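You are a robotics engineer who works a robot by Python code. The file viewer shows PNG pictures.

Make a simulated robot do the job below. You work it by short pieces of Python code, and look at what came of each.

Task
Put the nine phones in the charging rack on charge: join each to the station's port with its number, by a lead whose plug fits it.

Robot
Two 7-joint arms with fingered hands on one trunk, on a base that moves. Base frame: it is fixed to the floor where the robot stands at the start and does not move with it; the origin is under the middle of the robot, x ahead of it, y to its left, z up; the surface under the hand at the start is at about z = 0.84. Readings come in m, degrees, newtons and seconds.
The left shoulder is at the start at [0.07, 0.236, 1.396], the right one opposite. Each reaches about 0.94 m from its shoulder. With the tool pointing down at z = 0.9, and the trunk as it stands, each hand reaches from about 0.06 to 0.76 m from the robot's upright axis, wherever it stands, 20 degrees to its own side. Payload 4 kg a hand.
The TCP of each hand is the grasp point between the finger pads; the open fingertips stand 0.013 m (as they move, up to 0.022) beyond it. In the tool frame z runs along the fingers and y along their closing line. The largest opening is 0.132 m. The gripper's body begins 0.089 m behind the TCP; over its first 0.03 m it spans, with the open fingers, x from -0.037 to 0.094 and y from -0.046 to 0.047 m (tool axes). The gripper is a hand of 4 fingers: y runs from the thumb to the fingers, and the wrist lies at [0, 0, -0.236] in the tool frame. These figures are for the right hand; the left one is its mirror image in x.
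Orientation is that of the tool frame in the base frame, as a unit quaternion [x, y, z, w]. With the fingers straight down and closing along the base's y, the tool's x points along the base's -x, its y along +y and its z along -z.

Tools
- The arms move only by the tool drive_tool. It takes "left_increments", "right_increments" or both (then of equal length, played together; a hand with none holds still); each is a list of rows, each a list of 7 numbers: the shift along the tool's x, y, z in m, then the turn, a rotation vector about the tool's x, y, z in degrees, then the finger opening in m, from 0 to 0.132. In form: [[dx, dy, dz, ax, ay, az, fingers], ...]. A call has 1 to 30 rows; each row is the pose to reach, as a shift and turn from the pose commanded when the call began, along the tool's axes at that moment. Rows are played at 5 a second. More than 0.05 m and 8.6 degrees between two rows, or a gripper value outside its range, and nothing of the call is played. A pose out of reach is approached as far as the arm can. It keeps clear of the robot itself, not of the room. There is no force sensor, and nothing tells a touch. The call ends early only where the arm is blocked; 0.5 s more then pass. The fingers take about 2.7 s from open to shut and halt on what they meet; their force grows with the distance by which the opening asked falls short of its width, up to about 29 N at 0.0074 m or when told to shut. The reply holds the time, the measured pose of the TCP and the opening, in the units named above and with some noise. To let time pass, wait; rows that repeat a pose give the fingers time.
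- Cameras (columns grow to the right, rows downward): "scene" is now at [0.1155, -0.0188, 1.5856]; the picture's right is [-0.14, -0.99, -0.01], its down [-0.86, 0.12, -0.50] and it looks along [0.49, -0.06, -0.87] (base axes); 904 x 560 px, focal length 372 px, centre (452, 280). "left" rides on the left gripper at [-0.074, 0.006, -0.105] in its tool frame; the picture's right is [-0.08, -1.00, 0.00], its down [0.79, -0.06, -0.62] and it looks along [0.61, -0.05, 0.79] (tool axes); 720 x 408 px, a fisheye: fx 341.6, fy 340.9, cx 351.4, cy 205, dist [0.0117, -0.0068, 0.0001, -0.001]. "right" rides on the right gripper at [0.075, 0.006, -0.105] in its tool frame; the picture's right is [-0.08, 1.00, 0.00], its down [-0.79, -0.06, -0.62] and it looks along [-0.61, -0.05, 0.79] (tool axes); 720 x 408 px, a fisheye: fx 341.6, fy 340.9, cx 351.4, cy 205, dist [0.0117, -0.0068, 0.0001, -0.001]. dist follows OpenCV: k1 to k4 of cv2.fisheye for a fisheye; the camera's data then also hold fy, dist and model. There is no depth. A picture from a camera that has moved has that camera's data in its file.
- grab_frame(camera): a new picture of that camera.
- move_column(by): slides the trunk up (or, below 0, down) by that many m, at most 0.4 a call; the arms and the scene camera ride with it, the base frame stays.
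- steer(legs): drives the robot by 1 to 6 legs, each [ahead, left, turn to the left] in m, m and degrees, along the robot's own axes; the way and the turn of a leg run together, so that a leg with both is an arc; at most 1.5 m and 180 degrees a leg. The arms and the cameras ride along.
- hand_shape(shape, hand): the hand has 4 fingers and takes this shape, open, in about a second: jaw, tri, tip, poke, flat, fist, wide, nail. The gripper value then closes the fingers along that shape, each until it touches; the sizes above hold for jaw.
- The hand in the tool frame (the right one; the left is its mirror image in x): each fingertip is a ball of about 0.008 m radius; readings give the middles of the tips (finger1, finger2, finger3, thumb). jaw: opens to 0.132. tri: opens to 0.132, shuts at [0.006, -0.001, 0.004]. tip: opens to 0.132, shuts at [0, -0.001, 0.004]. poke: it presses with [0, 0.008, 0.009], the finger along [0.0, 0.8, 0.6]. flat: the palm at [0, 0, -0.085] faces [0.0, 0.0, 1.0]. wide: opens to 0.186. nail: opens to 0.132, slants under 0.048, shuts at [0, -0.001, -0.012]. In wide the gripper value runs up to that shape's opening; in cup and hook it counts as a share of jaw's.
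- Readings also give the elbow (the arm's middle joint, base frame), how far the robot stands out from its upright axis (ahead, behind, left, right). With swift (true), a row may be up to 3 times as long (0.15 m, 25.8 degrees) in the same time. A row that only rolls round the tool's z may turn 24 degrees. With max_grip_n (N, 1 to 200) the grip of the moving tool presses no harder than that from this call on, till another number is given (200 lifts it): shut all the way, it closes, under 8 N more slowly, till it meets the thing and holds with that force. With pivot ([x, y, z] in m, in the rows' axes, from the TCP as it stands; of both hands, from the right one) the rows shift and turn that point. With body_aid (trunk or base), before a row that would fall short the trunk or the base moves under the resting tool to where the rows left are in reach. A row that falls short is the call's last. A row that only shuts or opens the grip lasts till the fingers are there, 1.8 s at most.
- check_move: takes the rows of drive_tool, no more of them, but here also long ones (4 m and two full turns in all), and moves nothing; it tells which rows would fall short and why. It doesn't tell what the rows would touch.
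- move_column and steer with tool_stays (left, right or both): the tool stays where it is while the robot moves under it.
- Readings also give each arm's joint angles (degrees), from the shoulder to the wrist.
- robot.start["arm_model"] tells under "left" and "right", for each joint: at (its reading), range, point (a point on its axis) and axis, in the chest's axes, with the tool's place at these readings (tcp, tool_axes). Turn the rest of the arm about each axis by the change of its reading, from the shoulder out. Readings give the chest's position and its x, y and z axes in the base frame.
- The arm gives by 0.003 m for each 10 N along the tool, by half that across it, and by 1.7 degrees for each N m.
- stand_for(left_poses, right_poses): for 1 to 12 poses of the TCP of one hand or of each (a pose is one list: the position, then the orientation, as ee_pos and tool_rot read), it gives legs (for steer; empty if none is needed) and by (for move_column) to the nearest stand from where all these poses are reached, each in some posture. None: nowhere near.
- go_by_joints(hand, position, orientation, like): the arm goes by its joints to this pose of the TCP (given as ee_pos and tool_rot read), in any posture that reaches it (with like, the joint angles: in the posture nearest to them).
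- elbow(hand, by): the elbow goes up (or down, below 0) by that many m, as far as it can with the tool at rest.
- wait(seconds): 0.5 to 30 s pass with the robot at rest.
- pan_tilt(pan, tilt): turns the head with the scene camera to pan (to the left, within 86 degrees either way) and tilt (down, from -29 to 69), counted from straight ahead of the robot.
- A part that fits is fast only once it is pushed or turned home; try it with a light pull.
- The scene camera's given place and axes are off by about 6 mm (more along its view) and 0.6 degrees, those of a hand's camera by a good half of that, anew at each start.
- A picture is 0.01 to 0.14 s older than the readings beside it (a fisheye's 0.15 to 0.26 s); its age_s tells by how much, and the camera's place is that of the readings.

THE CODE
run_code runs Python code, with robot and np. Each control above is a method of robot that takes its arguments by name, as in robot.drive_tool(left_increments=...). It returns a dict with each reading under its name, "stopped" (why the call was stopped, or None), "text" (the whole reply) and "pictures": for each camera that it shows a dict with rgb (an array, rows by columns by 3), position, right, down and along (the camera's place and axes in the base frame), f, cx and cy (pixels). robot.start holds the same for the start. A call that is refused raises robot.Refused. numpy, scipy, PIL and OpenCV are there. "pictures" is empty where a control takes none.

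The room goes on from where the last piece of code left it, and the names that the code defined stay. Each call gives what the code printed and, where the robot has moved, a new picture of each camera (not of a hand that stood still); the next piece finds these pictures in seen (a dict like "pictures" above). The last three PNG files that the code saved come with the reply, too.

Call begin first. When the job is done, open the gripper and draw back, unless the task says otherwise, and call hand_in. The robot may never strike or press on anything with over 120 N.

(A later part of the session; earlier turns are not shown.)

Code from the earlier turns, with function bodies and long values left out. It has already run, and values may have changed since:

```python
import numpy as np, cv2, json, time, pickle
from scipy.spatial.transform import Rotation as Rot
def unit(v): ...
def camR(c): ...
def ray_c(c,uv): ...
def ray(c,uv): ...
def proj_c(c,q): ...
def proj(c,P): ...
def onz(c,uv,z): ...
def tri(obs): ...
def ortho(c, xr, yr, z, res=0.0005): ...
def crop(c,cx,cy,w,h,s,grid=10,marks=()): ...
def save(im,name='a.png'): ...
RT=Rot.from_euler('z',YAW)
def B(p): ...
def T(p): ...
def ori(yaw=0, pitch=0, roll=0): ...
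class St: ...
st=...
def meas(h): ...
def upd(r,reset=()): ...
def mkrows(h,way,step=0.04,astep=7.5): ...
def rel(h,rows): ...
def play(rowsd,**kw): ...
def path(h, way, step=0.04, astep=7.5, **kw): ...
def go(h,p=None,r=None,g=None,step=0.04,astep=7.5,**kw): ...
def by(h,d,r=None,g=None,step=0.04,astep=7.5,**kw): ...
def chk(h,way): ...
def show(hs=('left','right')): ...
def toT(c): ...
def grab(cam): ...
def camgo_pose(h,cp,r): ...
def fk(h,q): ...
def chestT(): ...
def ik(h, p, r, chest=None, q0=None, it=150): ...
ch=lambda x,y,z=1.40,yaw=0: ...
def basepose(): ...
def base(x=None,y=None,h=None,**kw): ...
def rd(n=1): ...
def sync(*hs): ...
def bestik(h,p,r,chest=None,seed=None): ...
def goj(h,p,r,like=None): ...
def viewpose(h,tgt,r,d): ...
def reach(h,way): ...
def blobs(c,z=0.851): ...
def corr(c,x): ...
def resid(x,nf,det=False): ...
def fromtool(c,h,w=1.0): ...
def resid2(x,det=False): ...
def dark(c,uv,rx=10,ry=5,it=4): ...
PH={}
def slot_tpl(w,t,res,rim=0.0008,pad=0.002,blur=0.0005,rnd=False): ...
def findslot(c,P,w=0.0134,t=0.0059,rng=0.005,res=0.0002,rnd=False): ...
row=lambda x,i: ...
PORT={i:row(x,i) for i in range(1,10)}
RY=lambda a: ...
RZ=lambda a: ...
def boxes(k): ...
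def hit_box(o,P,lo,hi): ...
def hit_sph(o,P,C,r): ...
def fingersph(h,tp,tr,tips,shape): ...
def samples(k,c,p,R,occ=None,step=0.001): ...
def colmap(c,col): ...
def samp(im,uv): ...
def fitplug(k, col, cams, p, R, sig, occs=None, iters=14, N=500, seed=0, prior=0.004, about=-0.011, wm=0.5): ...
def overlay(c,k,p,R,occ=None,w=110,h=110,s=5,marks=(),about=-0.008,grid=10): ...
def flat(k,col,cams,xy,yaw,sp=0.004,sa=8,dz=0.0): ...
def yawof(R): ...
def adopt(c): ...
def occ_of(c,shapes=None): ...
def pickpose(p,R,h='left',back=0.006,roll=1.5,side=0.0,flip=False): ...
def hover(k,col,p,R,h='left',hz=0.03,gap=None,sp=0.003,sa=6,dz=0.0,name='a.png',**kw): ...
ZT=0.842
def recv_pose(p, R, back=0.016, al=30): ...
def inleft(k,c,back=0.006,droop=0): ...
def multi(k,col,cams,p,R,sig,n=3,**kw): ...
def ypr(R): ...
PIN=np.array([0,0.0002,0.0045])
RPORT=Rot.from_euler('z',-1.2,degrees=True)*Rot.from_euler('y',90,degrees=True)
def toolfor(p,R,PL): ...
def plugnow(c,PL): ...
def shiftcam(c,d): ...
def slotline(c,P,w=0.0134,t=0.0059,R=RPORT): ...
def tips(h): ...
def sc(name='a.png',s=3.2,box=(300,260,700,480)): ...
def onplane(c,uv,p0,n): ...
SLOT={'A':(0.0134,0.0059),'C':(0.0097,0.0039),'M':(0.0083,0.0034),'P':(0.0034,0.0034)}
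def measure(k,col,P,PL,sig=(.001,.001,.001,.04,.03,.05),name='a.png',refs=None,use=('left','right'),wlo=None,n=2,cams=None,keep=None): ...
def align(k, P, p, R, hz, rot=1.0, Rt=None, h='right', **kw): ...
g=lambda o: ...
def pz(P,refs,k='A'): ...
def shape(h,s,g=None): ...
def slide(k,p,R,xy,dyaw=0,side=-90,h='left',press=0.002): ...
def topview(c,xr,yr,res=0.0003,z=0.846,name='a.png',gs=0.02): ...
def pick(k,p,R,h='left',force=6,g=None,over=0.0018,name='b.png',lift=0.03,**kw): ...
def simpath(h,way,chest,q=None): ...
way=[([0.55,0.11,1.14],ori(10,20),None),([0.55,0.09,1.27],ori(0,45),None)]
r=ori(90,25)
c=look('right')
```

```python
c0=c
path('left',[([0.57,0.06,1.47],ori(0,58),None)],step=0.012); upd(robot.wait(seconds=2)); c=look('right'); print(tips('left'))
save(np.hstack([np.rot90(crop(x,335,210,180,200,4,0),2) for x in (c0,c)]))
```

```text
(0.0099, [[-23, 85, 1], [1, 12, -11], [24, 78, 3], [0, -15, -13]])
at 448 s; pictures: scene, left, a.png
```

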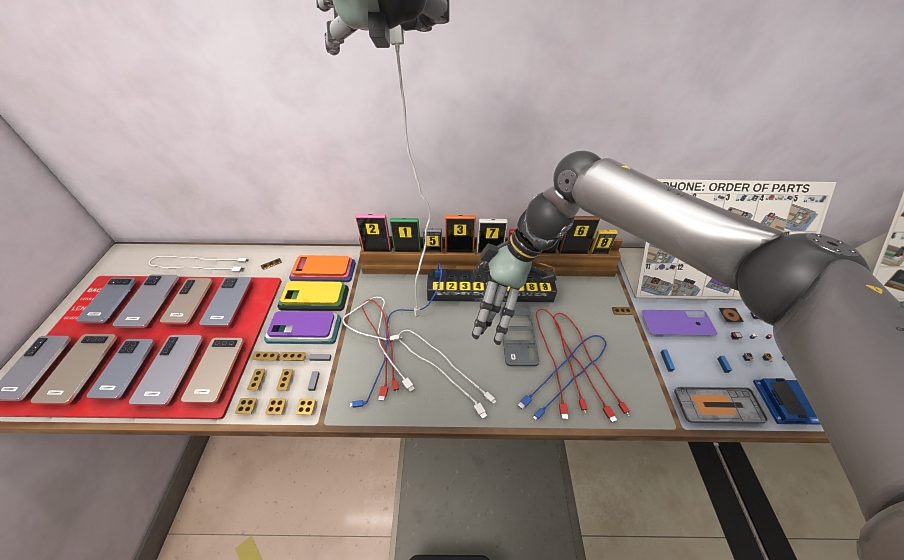

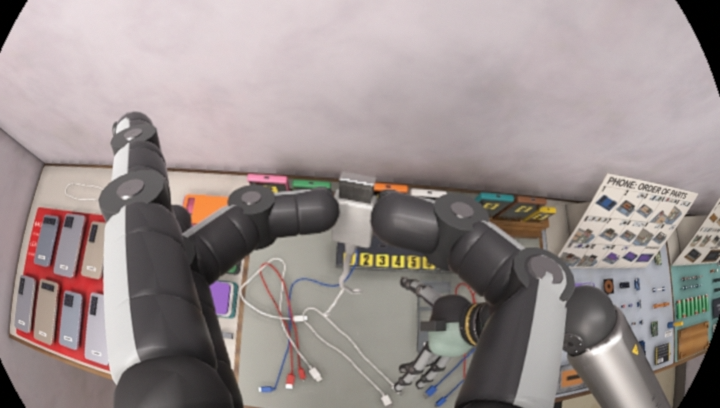

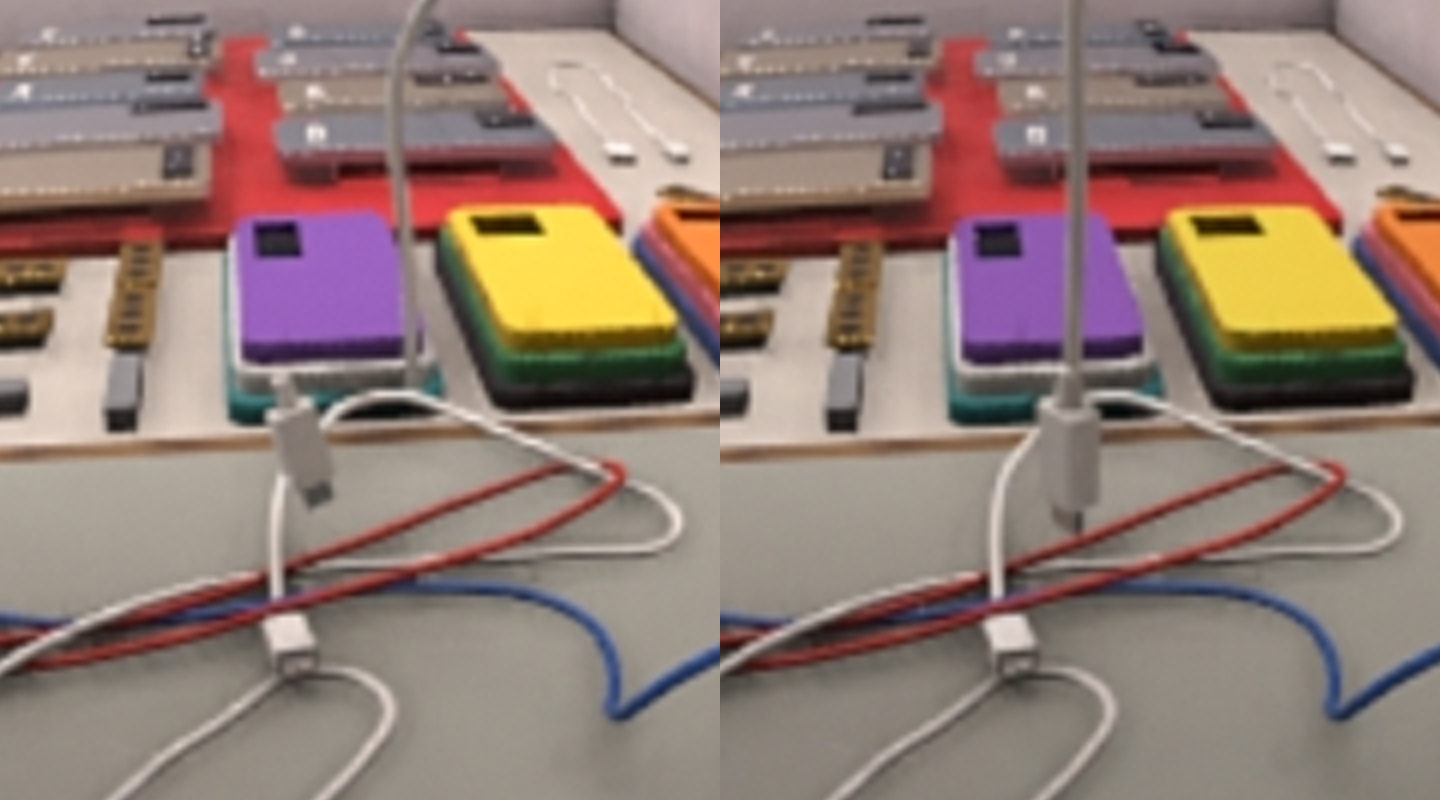

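```python
sync(); go('right',[0.47,-0.20,1.0],ori(90,30),0.06)
go('left',[0.53,-0.02,1.47],ori(0,58),step=0.006); upd(robot.wait(seconds=6)); show()
tg=np.array([0.515,-0.025,0.93]); D2=[]
for yw in (60,110):
    r=ori(yw,30); sync('right'); go('right',viewpose('right',tg,r,0.21),r); D2.append(look('right'))
upd(robot.wait(seconds=0.5)); c=grab('right')
save(np.hstack([crop(x,352,204,160,240,3,20) for x in D2+[c]]))
```

```text
left T [ 0.5307 -0.0223  1.4698] err mm [ 0.7 -2.3 -0.2] deg [-0.1  0.1  0.3] gap 0.0099 J [148.3, 5.8, -112.3, 99.6, -68.8, -3.4, -86.1] elb [0.17 0.24 1.69]
right T [ 0.4694 -0.2023  0.9979] err mm [-0.6 -2.3 -2.1] deg [ 0.1  0.2 -0.2] gap 0.0597 J [70.1, 47.6, -80.0, 82.8, -67.3, 12.8, -57.3] elb [ 0.21 -0.47  1.32]
at 466 s; pictures: scene, right, left, a.png
```

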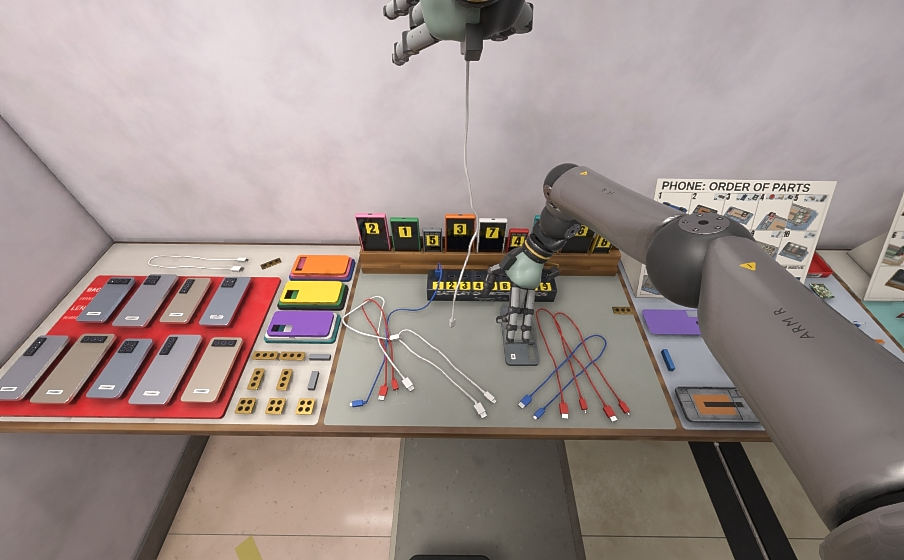

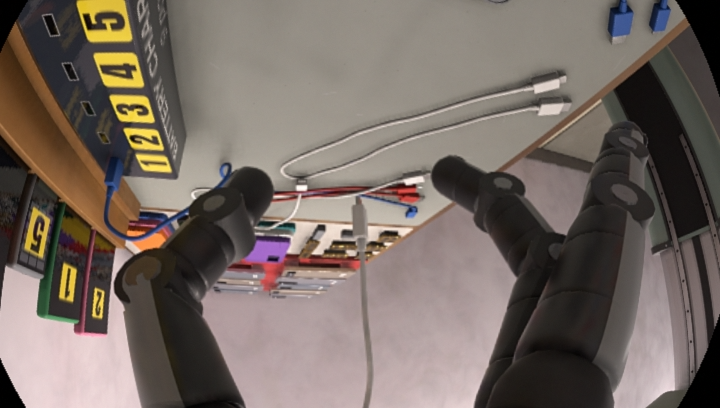

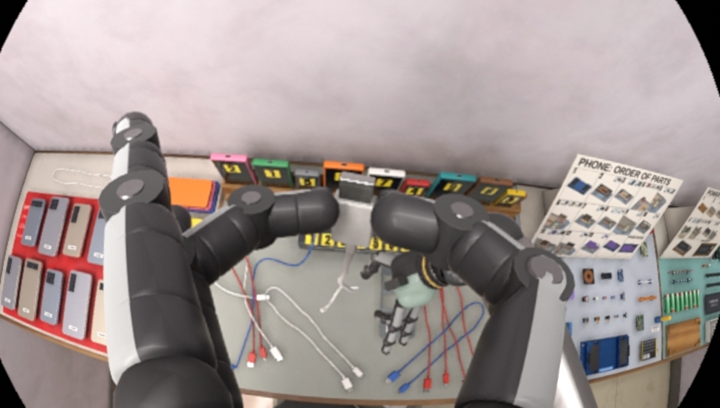

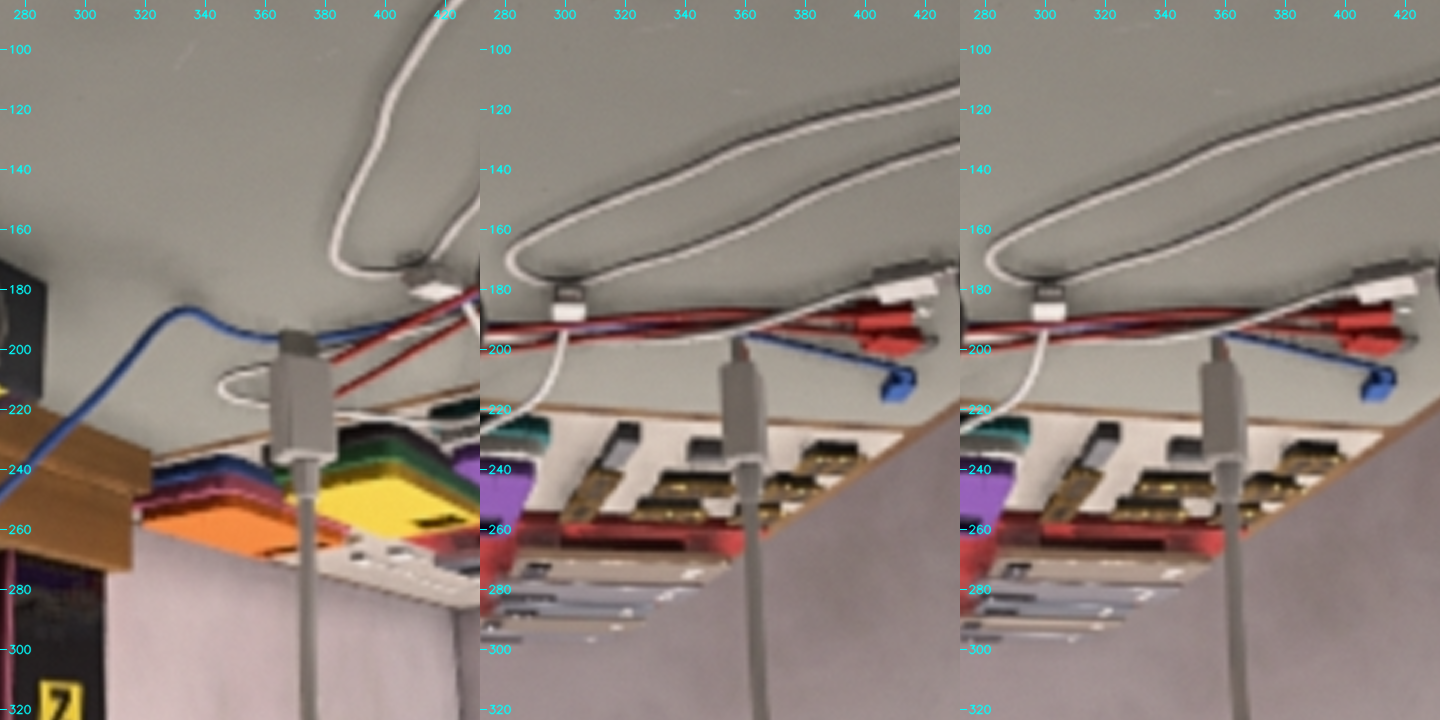

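```python
src=r'''
_cm=colmap if 'none' not in colmap.__code__.co_consts else _cm
def colmap(c,col):
    return np.zeros(c['rgb'].shape[:2],np.float32) if col=='none' else _cm(c,col)
def gam(o): return (np.sqrt(o/255.)*255).astype(np.uint8)
def hang(yaw): return Rot.from_euler('z',yaw,degrees=True)*Rot.from_euler('y',90,degrees=True)
'''
open('lib15.py','w').write(src); exec(src)
P1,e1=tri([(D2[0],(373.5,237)),(D2[1],(361,237.5))]); P2,e2=tri([(D2[0],(371.5,194.5)),(D2[1],(358,197))]); print(P1,e1,P2,e2,np.linalg.norm(P1-P2))
a=unit(P2-P1); tilt=Rot.align_vectors([a],[[0,0,-1]])[0]; res=[]
for yw in (0,20,40):
    o=multi('C','none',D2,P1+0.022*a,tilt*hang(yw),[.001,.001,.001,.15,.04,.04],n=1); res.append(o); print(yw,o[0],o[1].apply([0,0,1]),o[2])
p,R,s=max(res,key=lambda t:t[2])
save(np.hstack([overlay(c,'C',p,R,None,w=70,h=80,s=7) for c in D2]))
```

```text
[ 0.5081 -0.0069  0.9455] [[-0.2, -1.1], [-0.1, 1.1]] [ 0.5084 -0.0059  0.9167] [[-0.3, -1.1], [-0.1, 1.1]] 0.02877099395453237
0 [ 0.5091 -0.0059  0.924 ] [ 0.9637  0.2665 -0.0166] 0.8866983236590769
20 [ 0.5083 -0.0067  0.9245] [ 0.8558  0.5172 -0.0045] 0.9988887061639676
40 [ 0.5083 -0.0067  0.9245] [ 0.851   0.5251 -0.0037] 1.0026205179805823
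at 466 s; pictures: a.png
```

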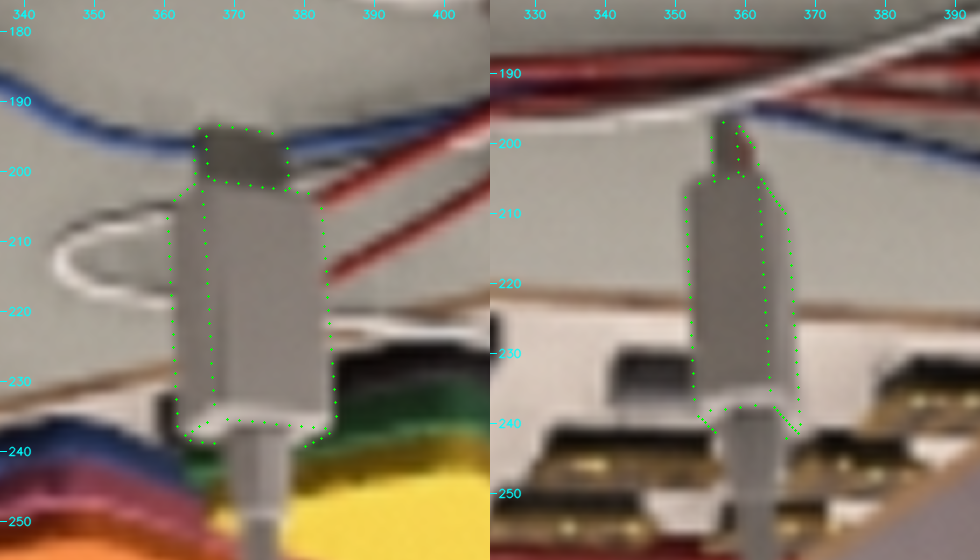

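```python
src=r'''
def grip_pose(p,R,back=0.013,al=30):
    # right hand: thumb on the plug's +z face
    a=R.apply([1,0,0]); y=-R.apply([0,0,1]); s=np.cross(y,a); z=np.cos(np.radians(al))*a-np.sin(np.radians(al))*s; x=np.cross(y,z)
    r=Rot.from_matrix(np.c_[x,y,z]); return p-back*a-r.apply(PIN),RT*r,s
'''
open('lib15.py','a').write(src); exec(src)
q,r,sd=grip_pose(p,R); print(q,sd,chk('right',[(q+0.04*sd,r),(q,r)]))
adopt(D2[1]); go('right',q+0.035*sd,r,0.034,step=0.02); c=look('right')
p2,R2,s=multi('C','none',[c]+D2[:1],p,R,[.001,.001,.001,.05,.03,.03],n=2); print(p2-p,s)
adopt(c); q,r,sd=grip_pose(p2,R2); go('right',q,r,step=0.01); c2=look('right')
save(np.hstack([overlay(x,'C',p2,R2,None,w=130,h=110,s=5) for x in (c,c2)]))
```

```text
[ 0.5097 -0.0084  0.9414] [ 0.5252 -0.851   0.0054] every row is in reach
right fingertips at the last pose, as now bent (base frame): [[0.395, -0.209, 0.941], [0.45, -0.166, 0.938], [0.384, -0.171, 0.965], [0.524, -0.147, 0.939]]
[-0.0006 -0.0011  0.0006] 0.952566132484567
at 470 s; pictures: scene, right, a.png
```

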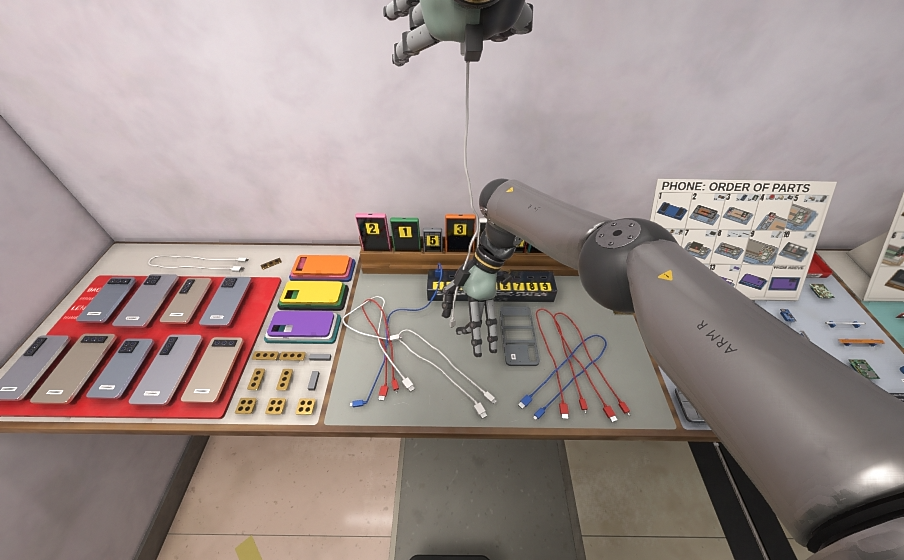

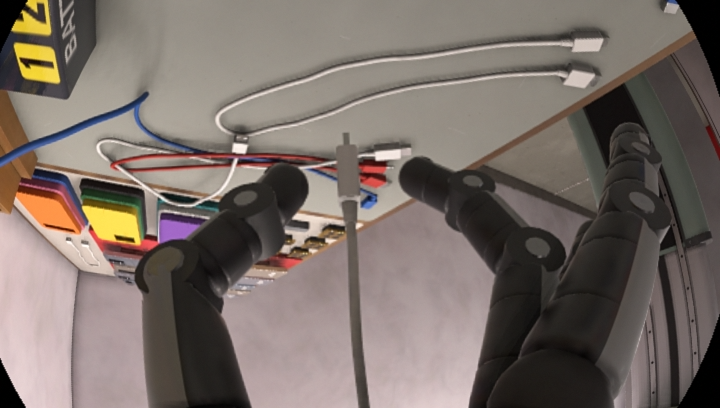

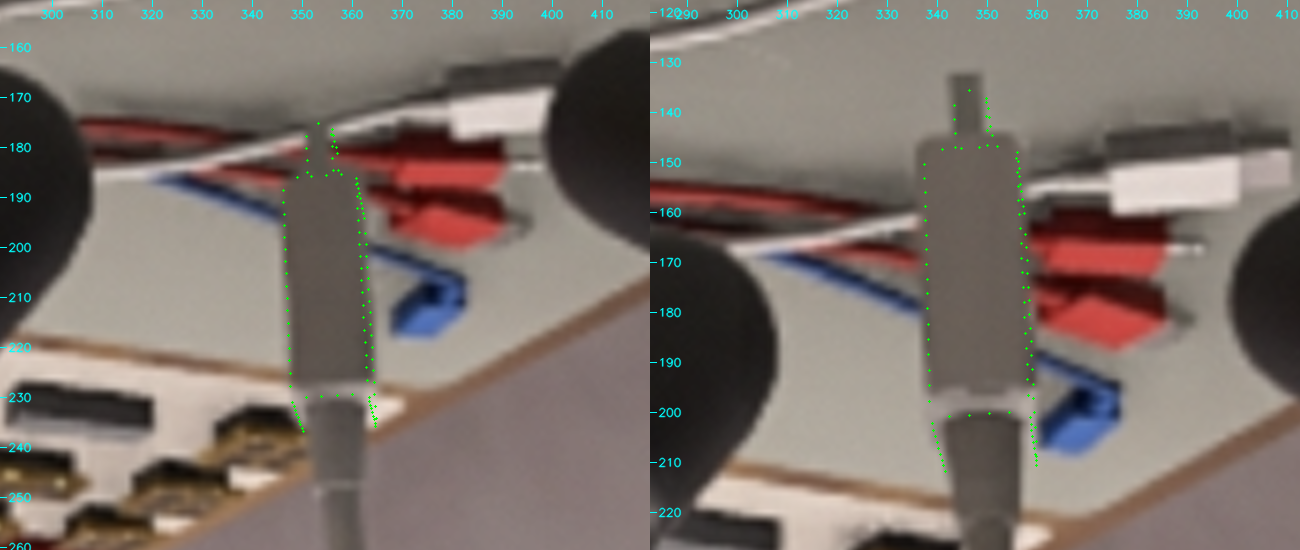

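```python
by('right',0.001*R2.apply([0,0,1]),g=0.014)
go('right',g=0.0,max_grip_n=15); c3=look('right'); print(tips('right'))
p3,R3,s=multi('C','none',[c3],p2+[0,0,-0.001],R2,[.001,.001,.001,.05,.05,.05],n=2)
PL=(c3['tr'].inv().apply(p3-c3['tp']),c3['tr'].inv()*R3); print(PL[0]*1000,PL[1].as_matrix())
sync('left'); go('left',[0.52,0.12,1.34],ori(20,45),step=0.02)
save(overlay(c3,'C',p3,R3,None,w=130,h=110,s=5))
```

```text
(0.0037, [[23, 82, 2], [0, 10, 6], [-22, 81, 2], [0, -9, 3]])
[10.5266 -0.1502 14.8964] [[ 0.564  -0.8238 -0.057 ]
 [-0.0811  0.0135 -0.9966]
 [ 0.8218  0.5667 -0.0592]]
at 476 s; pictures: scene, right, left, a.png
```

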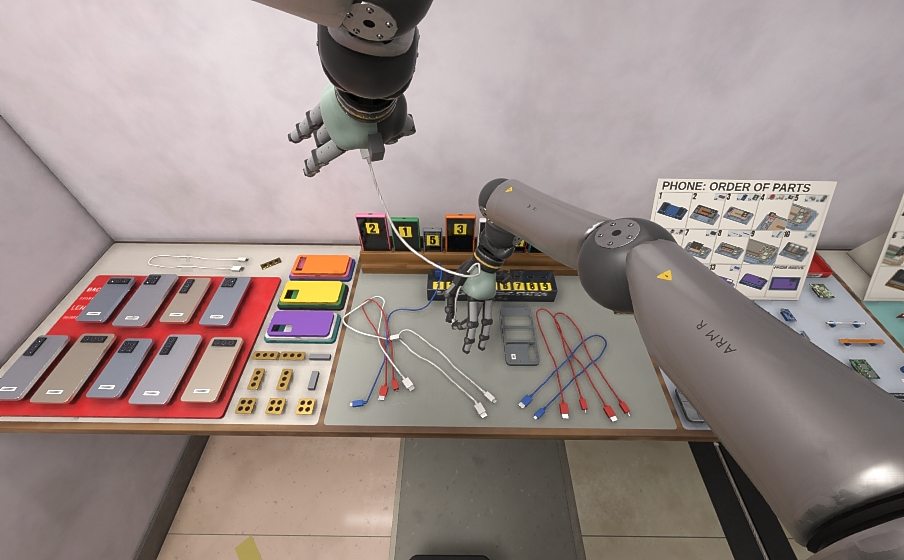

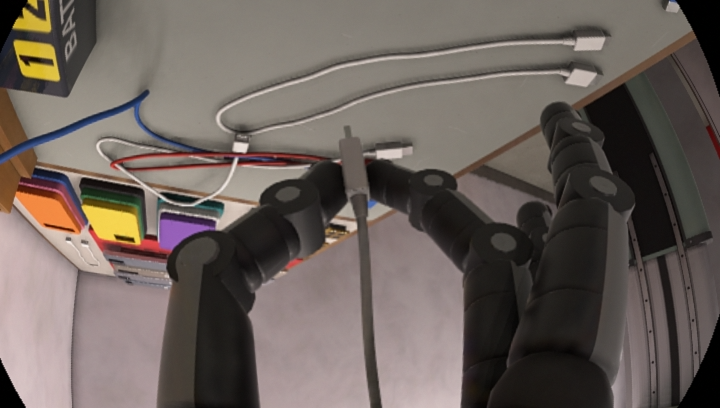

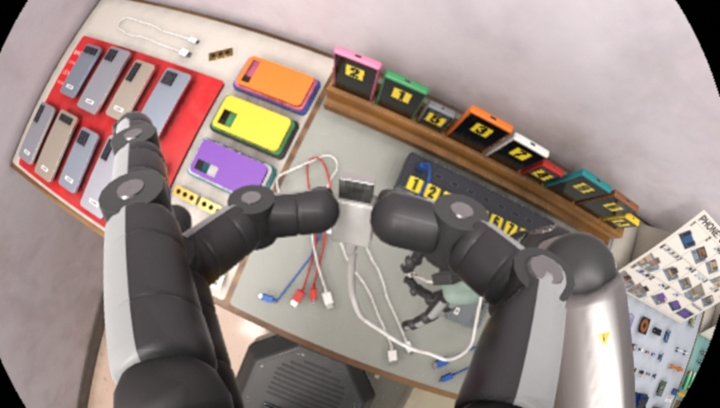

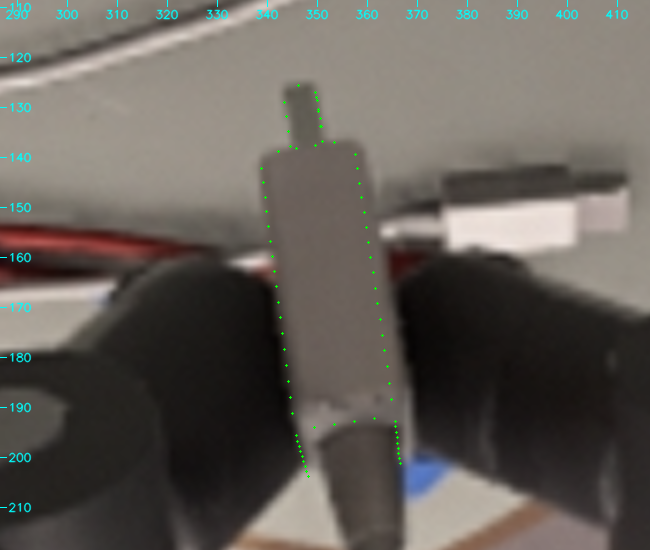

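```python
src=r'''
def hand_sph(h,p,r,shape_,g,curl):
    r=RT.inv()*r; S=[]
    def chain(pts,rad):
        for a,b in zip(pts[:-1],pts[1:]):
            for t in np.linspace(0,1,5): S.append([*(np.array(a)*(1-t)+np.array(b)*t),rad])
    y=g/2+0.008; nail=shape_=='nail' and g<0.05; z=-0.012 if nail else 0.005
    for x in (-0.023,0,0.023):
        if x==0 or shape_=='jaw':
            chain([(x,y,z),(x,y+(0.023 if nail else 0.016),-0.02 if nail else -0.014),(x,min(y+0.036,0.03+y*0.9+0.01),-0.046),(x,0.028,-0.095)],0.009)
        else:
            for cu in ([0,1] if curl is None else [curl]):
                chain([(x,0.079,0.003),(x,0.072,-0.02),(x,0.057,-0.05),(x,0.028,-0.095)] if cu else [(x,0.102,-0.012),(x,0.066,-0.055),(x,0.028,-0.095)],0.009)
    chain([(0,-y-0.002,z),(0,-y-(0.023 if nail else 0.018),-0.02 if nail else -0.015),(0,-min(y+0.039,0.062+0.2*y),-0.046),(0,-0.028,-0.095)],0.0105)
    S+=[[0,0,-0.125,0.047],[0,0,-0.18,0.04],[0,0,-0.236,0.048],[0,0,-0.30,0.055],[0.082,0.006,-0.112,0.019],[0.06,0,-0.14,0.012],[-0.045,0,-0.105,0.018]]
    S=np.array(S)
    if h=='left': S[:,0]*=-1
    return np.asarray(p)+r.apply(S[:,:3]),S[:,3]
PW={2:0.074,1:0.070,5:0.048,3:0.076,7:0.068,4:0.046,9:0.074,6:0.076,8:0.046}
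def envboxes():
    E={'table':([0.32,-2,0.7],[0.9,1.02,ZT]),'wall':([0.885,-2,0],[1.2,2,2]),'side':([-1,1.02,0],[1,1.2,2]),'station':([0.640,-0.277,0.8],[0.712,0.056,0.888]),'rack':([0.735,-0.46,0.8],[0.80,0.245,0.905]),'poster':([0.65,-0.95,0.8],[0.88,-0.485,1.12]),'cases':([0.51,0.265,0.8],[0.80,0.44,0.875]),'dummy':([0.33,0.44,0.8],[0.76,1.0,0.865])}
    for n,P in PH.items():
        E['ph%d'%n]=([P[0]-0.007,P[1]-PW[n]/2,0.85],[P[0]+0.007,P[1]+PW[n]/2,P[2]])
        if n in st.ph: E['plug_ph%d'%n]=(P+[-0.004,-0.006,0],P+[0.004,0.006,0.035])
    for n in st.port: E['plug%d'%n]=(PORT[n]+[-0.004,-0.008,0],PORT[n]+[0.004,0.008,0.035])
    return E
def envclear(S,n=3,skip=()):
    C,r=S; o=[]
    for k,(lo,hi) in envboxes().items():
        if k in skip: continue
        lo=np.array(lo); hi=np.array(hi); d=np.maximum(lo-C,C-hi); o.append((round(1000*(np.linalg.norm(np.maximum(d,0),axis=1)+np.minimum(d.max(1),0)-r).min()),k))
    return sorted(o)[:n]
def hh(A,Bq): return round(1000*(np.linalg.norm(A[0][:,None]-Bq[0][None],axis=2)-A[1][:,None]-Bq[1][None]).min())
def cursph(h):
    p,r=meas(h); return hand_sph(h,T(p),r,st.r[h+'_shape'],st.r[h+'_finger_gap'],st.r[h+'_fingertips'][0][1]<0.09)
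def obspose(P,az,el,d,off=0):
    # left camera at azimuth az, elevation el, distance d; target off degrees below the picture's middle
    r=ori(az,el+off-52); cp=np.asarray(P)+d*np.array([np.cos(np.radians(el))*np.cos(np.radians(az)),np.cos(np.radians(el))*np.sin(np.radians(az)),np.sin(np.radians(el))])
    return camgo_pose('left',cp,r),r
def findsock(c,P,k,rng=0.004,res=0.00015):
    w,t=SLOT[k]; rnd=k=='P'
    hx=int((t/2+0.0022)/res); hy=int((w/2+0.003)/res); xx,yy=np.mgrid[-hx:hx+1,-hy:hy+1]*res
    d=np.hypot(xx,yy)-w/2 if rnd else np.maximum(abs(xx)-t/2,abs(yy)-w/2)
    tp=cv2.GaussianBlur((d>0).astype(np.float32),(0,0),0.0005/res); ex,ey=hx*res+rng,hy*res+rng
    o=ortho(c,(P[0]-ex,P[0]+ex),(P[1]-ey,P[1]+ey),P[2],res).astype(np.float32).max(2)
    s=cv2.matchTemplate(o,tp,cv2.TM_CCOEFF_NORMED); i,j=np.unravel_index(s.argmax(),s.shape)
    return np.array([P[0]+ex-(i+hx)*res,P[1]+ey-(j+hy)*res,P[2]]),float(s[i,j])
'''
open('lib16.py','w').write(src); exec(src)
st.ph=set(); st.port={1}
P=PH[2]; q,r=toolfor(P+[0,0,0.0065+0.012],RPORT,PL); q0,_=toolfor(P,RPORT,PL); print(q,envclear(hand_sph('right',q0,r,'tip',0.003,1)))
for az,el,d,off in ((135,30,0.24,16),(130,30,0.22,16),(140,30,0.24,16),(135,35,0.22,16)):
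    pl,rl=obspose(P,az,el,d,off); SL=hand_sph('left',pl,rl,'nail',0.01,1)
    print(az,el,d,pl,hh(SL,hand_sph('right',q,r,'tip',0.003,1)),hh(SL,hand_sph('right',q0,r,'tip',0.016,None)),envclear(SL),bestik('left',pl,rl,ch(0.15,0.28)))
print(bestik('right',q,r,ch(0.15,0.28)))
```

```text
[0.7734 0.1932 1.0601] [(4, 'ph2'), (42, 'wall'), (47, 'ph1')]
135 30 0.24 [0.6892 0.2844 1.0467] 23 5 [(89, 'ph2'), (126, 'ph1'), (152, 'wall')] (array([ 105.,    9., -118.,   92.,  -59.,   10.,   39.]), 0.0, 25)
130 30 0.22 [0.7086 0.2781 1.0367] 6 -5 [(68, 'ph2'), (112, 'ph1'), (129, 'wall')] (array([ 102.,    7., -118.,   86.,  -59.,   11.,   30.]), 0.0, 25)
140 30 0.24 [0.6815 0.2769 1.0467] 24 4 [(91, 'ph2'), (122, 'ph1'), (155, 'rack')] (array([ 105.,    7., -118.,   93.,  -59.,    9.,   46.]), 0.0, 25)
135 35 0.22 [0.7025 0.2711 1.0459] 6 -13 [(71, 'ph2'), (108, 'ph1'), (131, 'wall')] (array([ 105.,    1., -121.,   81.,  -61.,   18.,   36.]), 0.0, 23)
(array([  92.,   33., -108.,   75.,  -49.,   32.,  -35.]), 0.0, 35)
at 476 s; pictures: none, as the robot has not moved
```

```python
sync(); go('right',[0.52,-0.02,1.10],r,step=0.02)
go('left',[0.52,0.20,1.15],ori(110,0),step=0.02,astep=6)
print(base(-0.10,0.25,0)); print(base(0.14,0.28,0,tool_stays='both')); show(); print(tips('left'),tips('right'))
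_=sc(box=(200,150,700,450),s=2)
```

```text
[-0.0984  0.2536 -0.5   ]
[ 0.1435  0.2778 -0.8   ]
left T [0.5218 0.4496 1.1524] err mm [0. 0. 0.] deg [0. 0. 0.] gap 0.0099 J [121.5, 42.4, -112.0, 137.3, -73.0, 15.1, 23.8] elb [0.46 0.72 1.53]
right T [0.5229 0.2332 1.1008] err mm [0. 0. 0.] deg [0. 0. 0.] gap 0.0029 J [67.9, 50.0, -71.3, 130.6, -67.1, 1.1, -11.1] elb [ 0.44 -0.21  1.32]
(0.0099, [[-23, 85, 1], [1, 12, -11], [24, 78, 3], [0, -15, -13]]) (0.0029, [[23, 78, 4], [0, 10, 6], [-23, 79, 3], [0, -10, 3]])
at 491 s; pictures: scene, right, left, a.png
```

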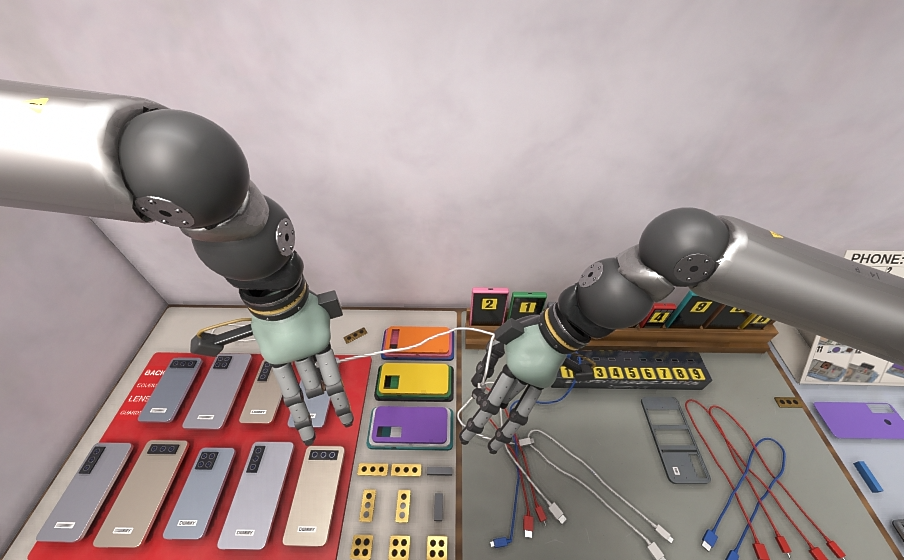

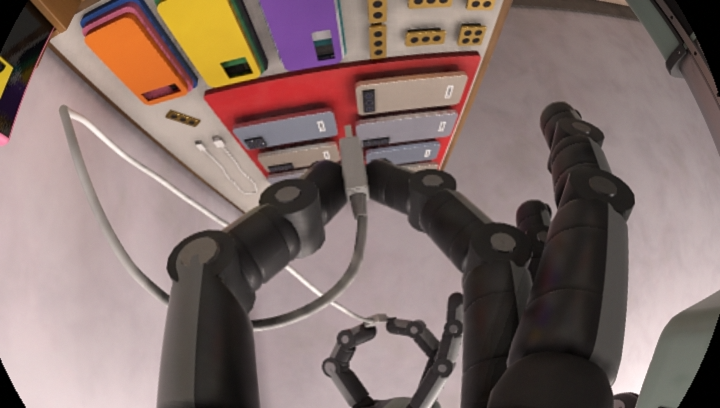

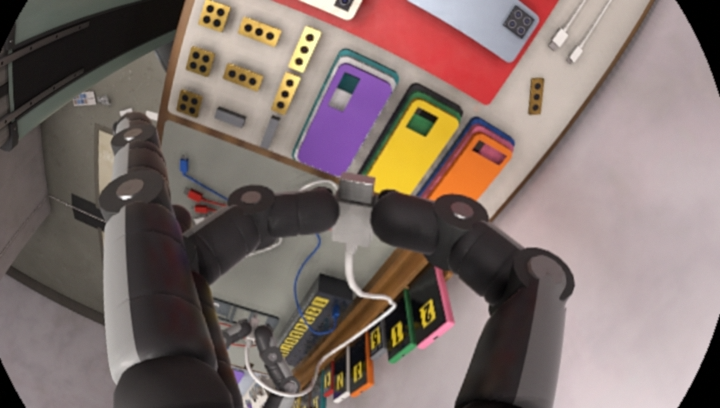

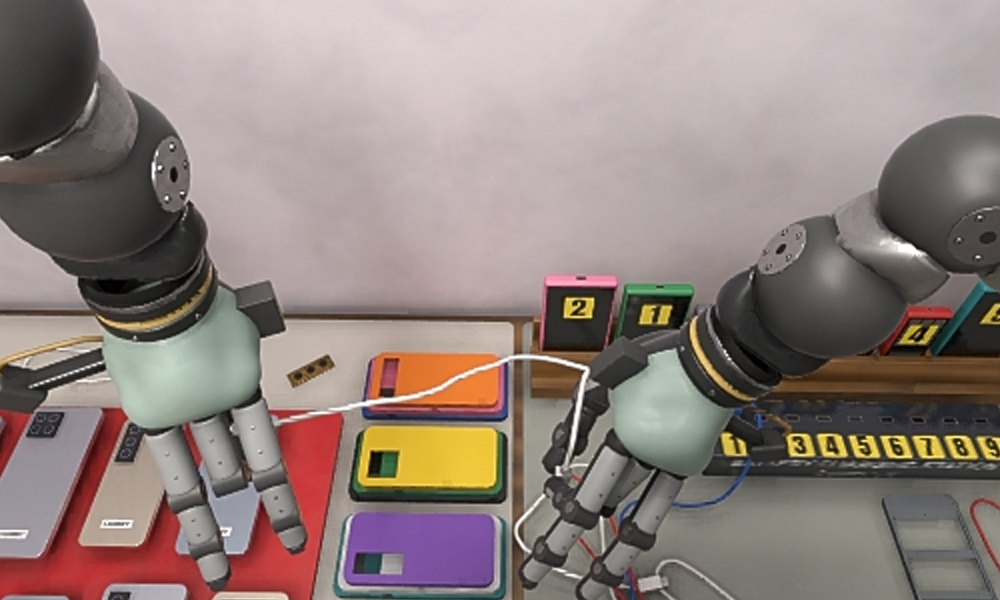

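```python
sync(); go('left',[0.50,0.47,1.13],ori(135,0),step=0.02)
path('right',[([0.70,0.20,1.11],r,None),(q+[0,0,0.025],r,None)],step=0.015); 
c=look('right'); save(c['rgb'],'b.png')
pl,rl=obspose(P,140,30,0.26,16)
go('left',pl,rl,step=0.015); sync('right'); go('right',q,r,step=0.01); show()
st.D={}
p,R,PL2=measure('C','none',P,PL,sig=(.001,.002,.001,.05,.04,.08),n=3)
```

```text
left T [0.669  0.2903 1.055 ] err mm [ 0.7  2.3 -1.7] deg [-0.  -0.1  0.1] gap 0.0099 J [105.2, 13.0, -116.4, 98.5, -60.9, 6.6, 45.7] elb [0.55 0.56 1.48]
right T [0.7743 0.1946 1.0592] err mm [ 0.9  1.4 -0.9] deg [-0.1 -0.1 -0.3] gap 0.0029 J [79.6, 29.5, -83.6, 67.3, -68.7, 20.3, -48.1] elb [ 0.53 -0.1   1.35]
left 1 [0.  3.5 0. ]; right 1 [2.4 0.5 0. ]; common [ 2.1  1.7 -1.1]
score 0.60 tip-port mm [ 2.11 -1.4  12.22] rot err [-0.  -1.2  0.9] PL [13.1  0.7 10.9] [ 0.3 -0.  -1.5]
at 505 s; pictures: scene, right, left, b.png, a.png
```

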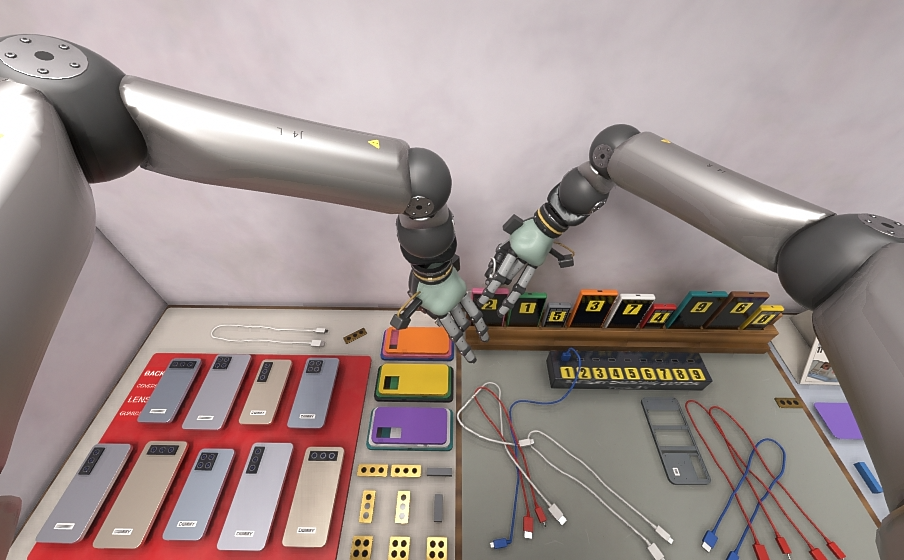

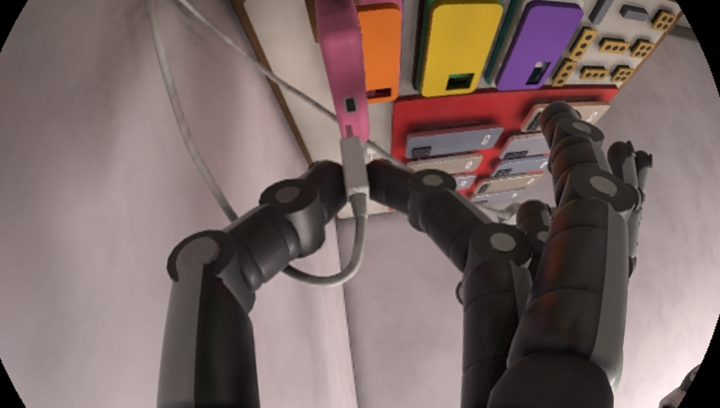

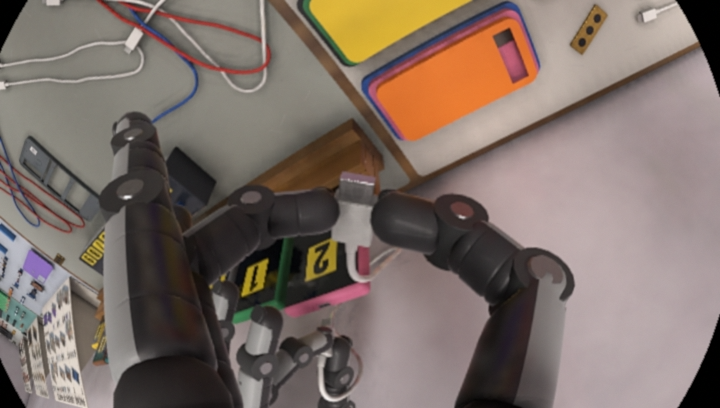

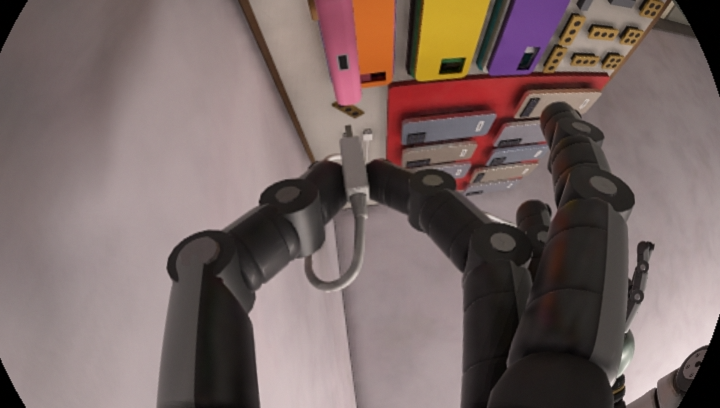

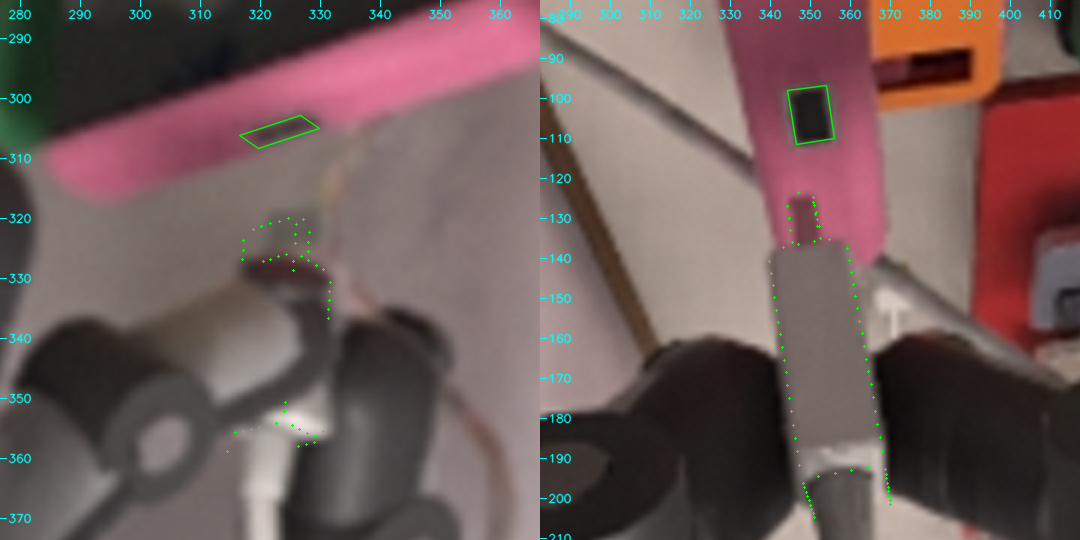

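```python
cams=[grab('left',4),grab('right',2)]
def stretch(o):
    o=o.astype(np.float32); lo,hi=np.percentile(o,1),np.percentile(o,99.5); return (np.clip((o-lo)/(hi-lo),0,1)**0.8*255).astype(np.uint8)
pp,RR=plugnow(st.cr,PL)
cl=dict(st.cl,rgb=cams[0]['rgb'])
save(np.hstack([stretch(crop(cl,325,335,60,80,11,5)),stretch(overlay(cl,'C',pp,RR,None,w=60,h=80,s=11,about=-0.004,grid=5))]))
```

```text
at 507 s; pictures: a.png
```

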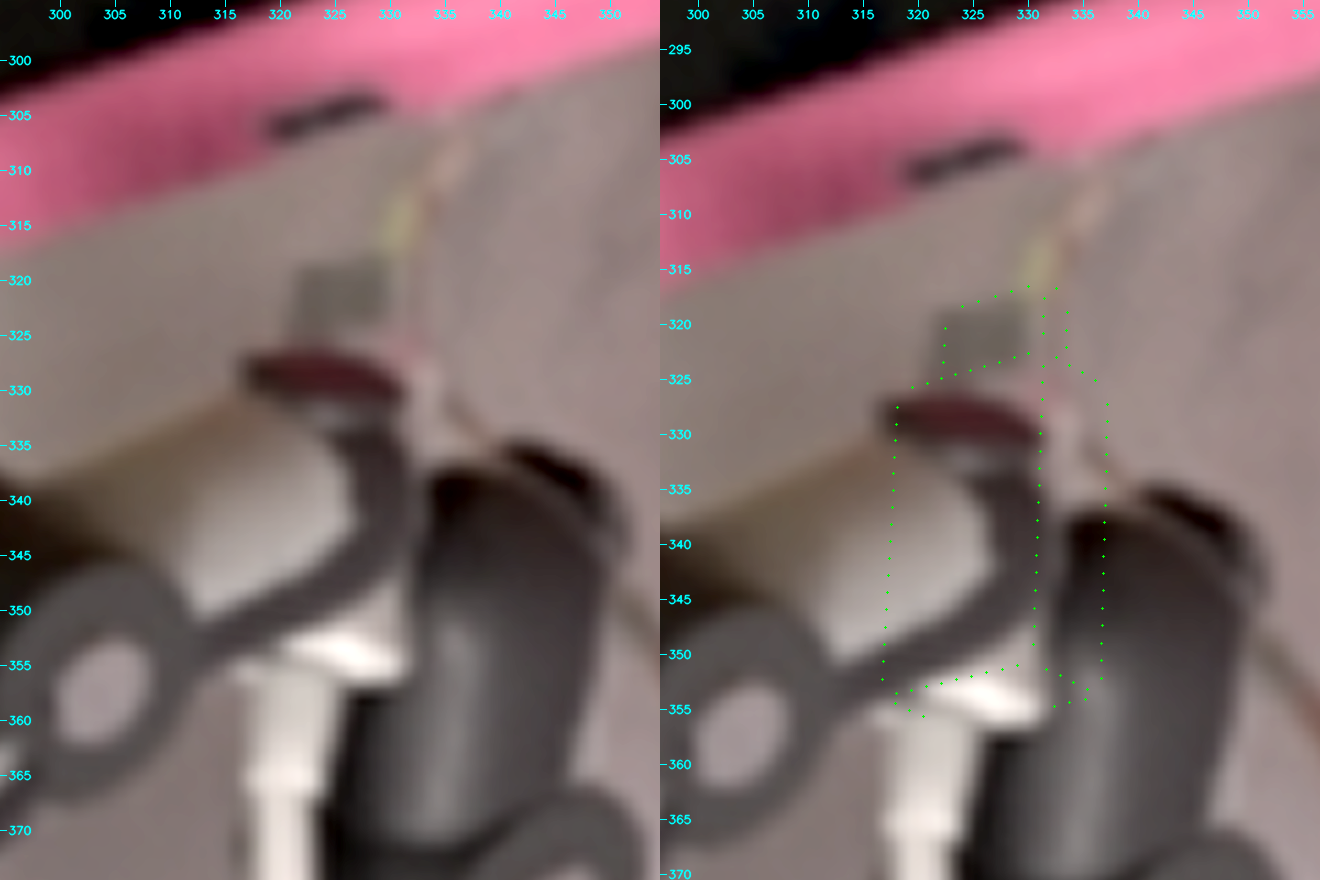

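```python
s_=open('lib8.py').read()
a=s_[s_.index('def fingersph'):s_.index('def colmap')]
a=a.replace("    return tp+tr.apply(np.array(C)),np.array(r)","        C.append(tips[i]+np.array([0,sg*0.0025,0.006 if shape=='tip' else 0.004])); r.append(0.0062)\n    return tp+tr.apply(np.array(C)),np.array(r)")
a=a.replace("    E=np.array(E); keep","""    L=-bx[0][0][0]; sd=unit(np.cross([1,0,0],o-[-L-0.004,0,0]))
    for t in np.arange(0.001,0.008,0.001):
        for sg in (-1,1): E.append(np.r_[np.array([-L-t,0,0])+sg*sd*(0.0029-0.0007*t/0.008),1,0,0,2,1])
    E=np.array(E); keep""")
b=s_[s_.index('def fitplug'):s_.index('def overlay')].replace("axis=2)/0.3)","axis=2)/(0.15 if col=='none' else 0.25))").replace("wm=0.5","wm=0.7")
open('lib17.py','w').write(a+b); exec(a+b)
PLg=(PL[0]+[0.0005,0,-0.0005],Rot.from_euler('y',-5,degrees=True)*PL[1])
p,R,PL2=measure('C','none',P,PLg,sig=(.001,.001,.001,.05,.04,.06),n=4,cams=cams)
print('pinch in plug',PL2[1].inv().apply(PIN-PL2[0])*1000)
```

```text
left 1 [-0.1  3.5  0. ]; right 1 [2.3 0.3 0. ]; common [ 2.   1.6 -1.1]
score 1.28 tip-port mm [ 1.88 -0.59 11.94] rot err [ 1.  -0.2 -0.3] PL [12.6  0.7 11.5] [-0.   3.9 -0. ]
pinch in plug [-12.712    6.6821   1.6228]
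at 507 s; pictures: a.png
```

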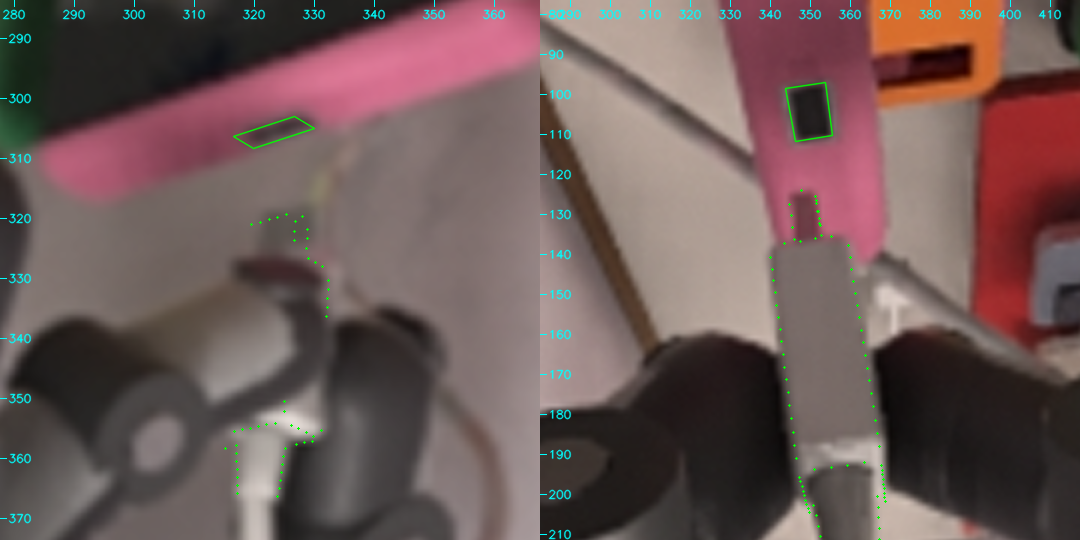

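```python
a=open('lib17.py').read()
a=a.replace("wm=0.7):","wm=0.7,pts=()):").replace("        S-=prior*","""        for ci,mp,uvp in pts:
            S-=0.25*((proj(cams[ci],Ms@np.asarray(mp,float)+Ps)-np.asarray(uvp))**2).sum(1)
        S-=prior*""")
open('lib17.py','w').write(a); exec(a)
m=open('lib12.py').read().replace("keep=None):","pts=()):").replace("n=n,about=-0.008)","n=n,about=-0.008,pts=pts)")
open('lib12.py','w').write(m); exec(m)
p,R,PL2=measure('C','none',P,PLg,sig=(.0015,.002,.001,.05,.04,.08),n=3,cams=cams,pts=[(0,[0.0065,0,0],(327.2,319)),(0,[-0.022,0,0],(321.7,355)),(0,[-0.030,0,0],(320.3,366))])
print('pinch in plug',PL2[1].inv().apply(PIN-PL2[0])*1000)
```

```text
left 1 [-0.1  3.5  0. ]; right 1 [2.3 0.3 0. ]; common [ 2.   1.6 -1.1]
score 1.19 tip-port mm [ 2.29  2.56 11.08] rot err [ 6.2 -0.8 -1.6] PL [11.   0.4 13.7] [ 0.8 -1.4  0.5]
pinch in plug [-13.2074   5.3931   1.3639]
at 507 s; pictures: a.png
```

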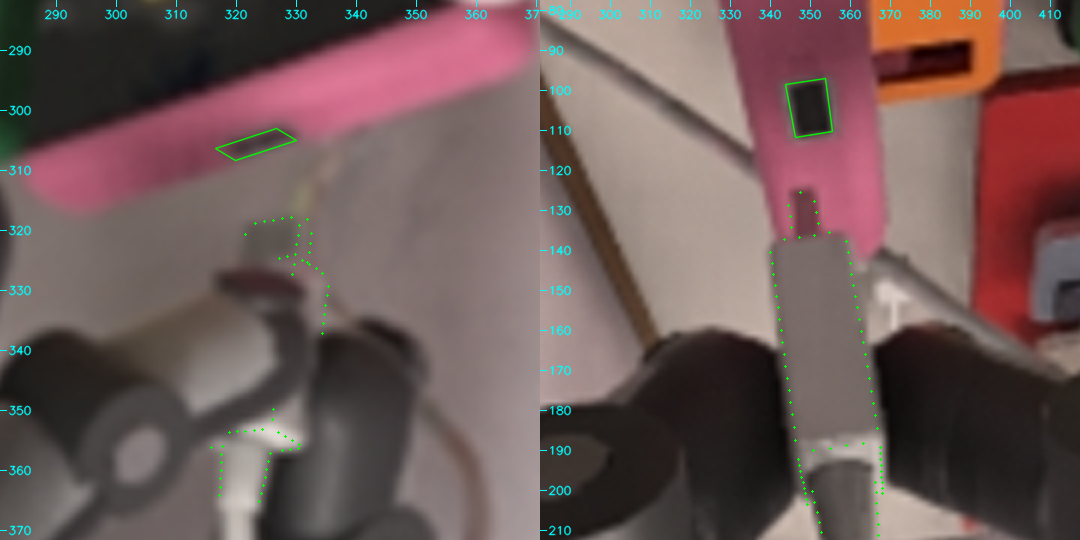

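```python
PL=PL2
align('C',P,p,R,0.005)
p,R,PL2=measure('C','none',P,PL,sig=(.0005,.0005,.0005,.02,.02,.02),n=2)
```

```text
left 1 [0. 4. 0.]; right 1 [1.6 1.4 0. ]; common [ 1.5  2.3 -0.9]
score 1.09 tip-port mm [-0.12  1.02  6.21] rot err [ 0.7  0.8 -0.7] PL [11.8  0.7 12.4] [-0.5 -0.8  0.8]
at 511 s; pictures: scene, right, a.png
```

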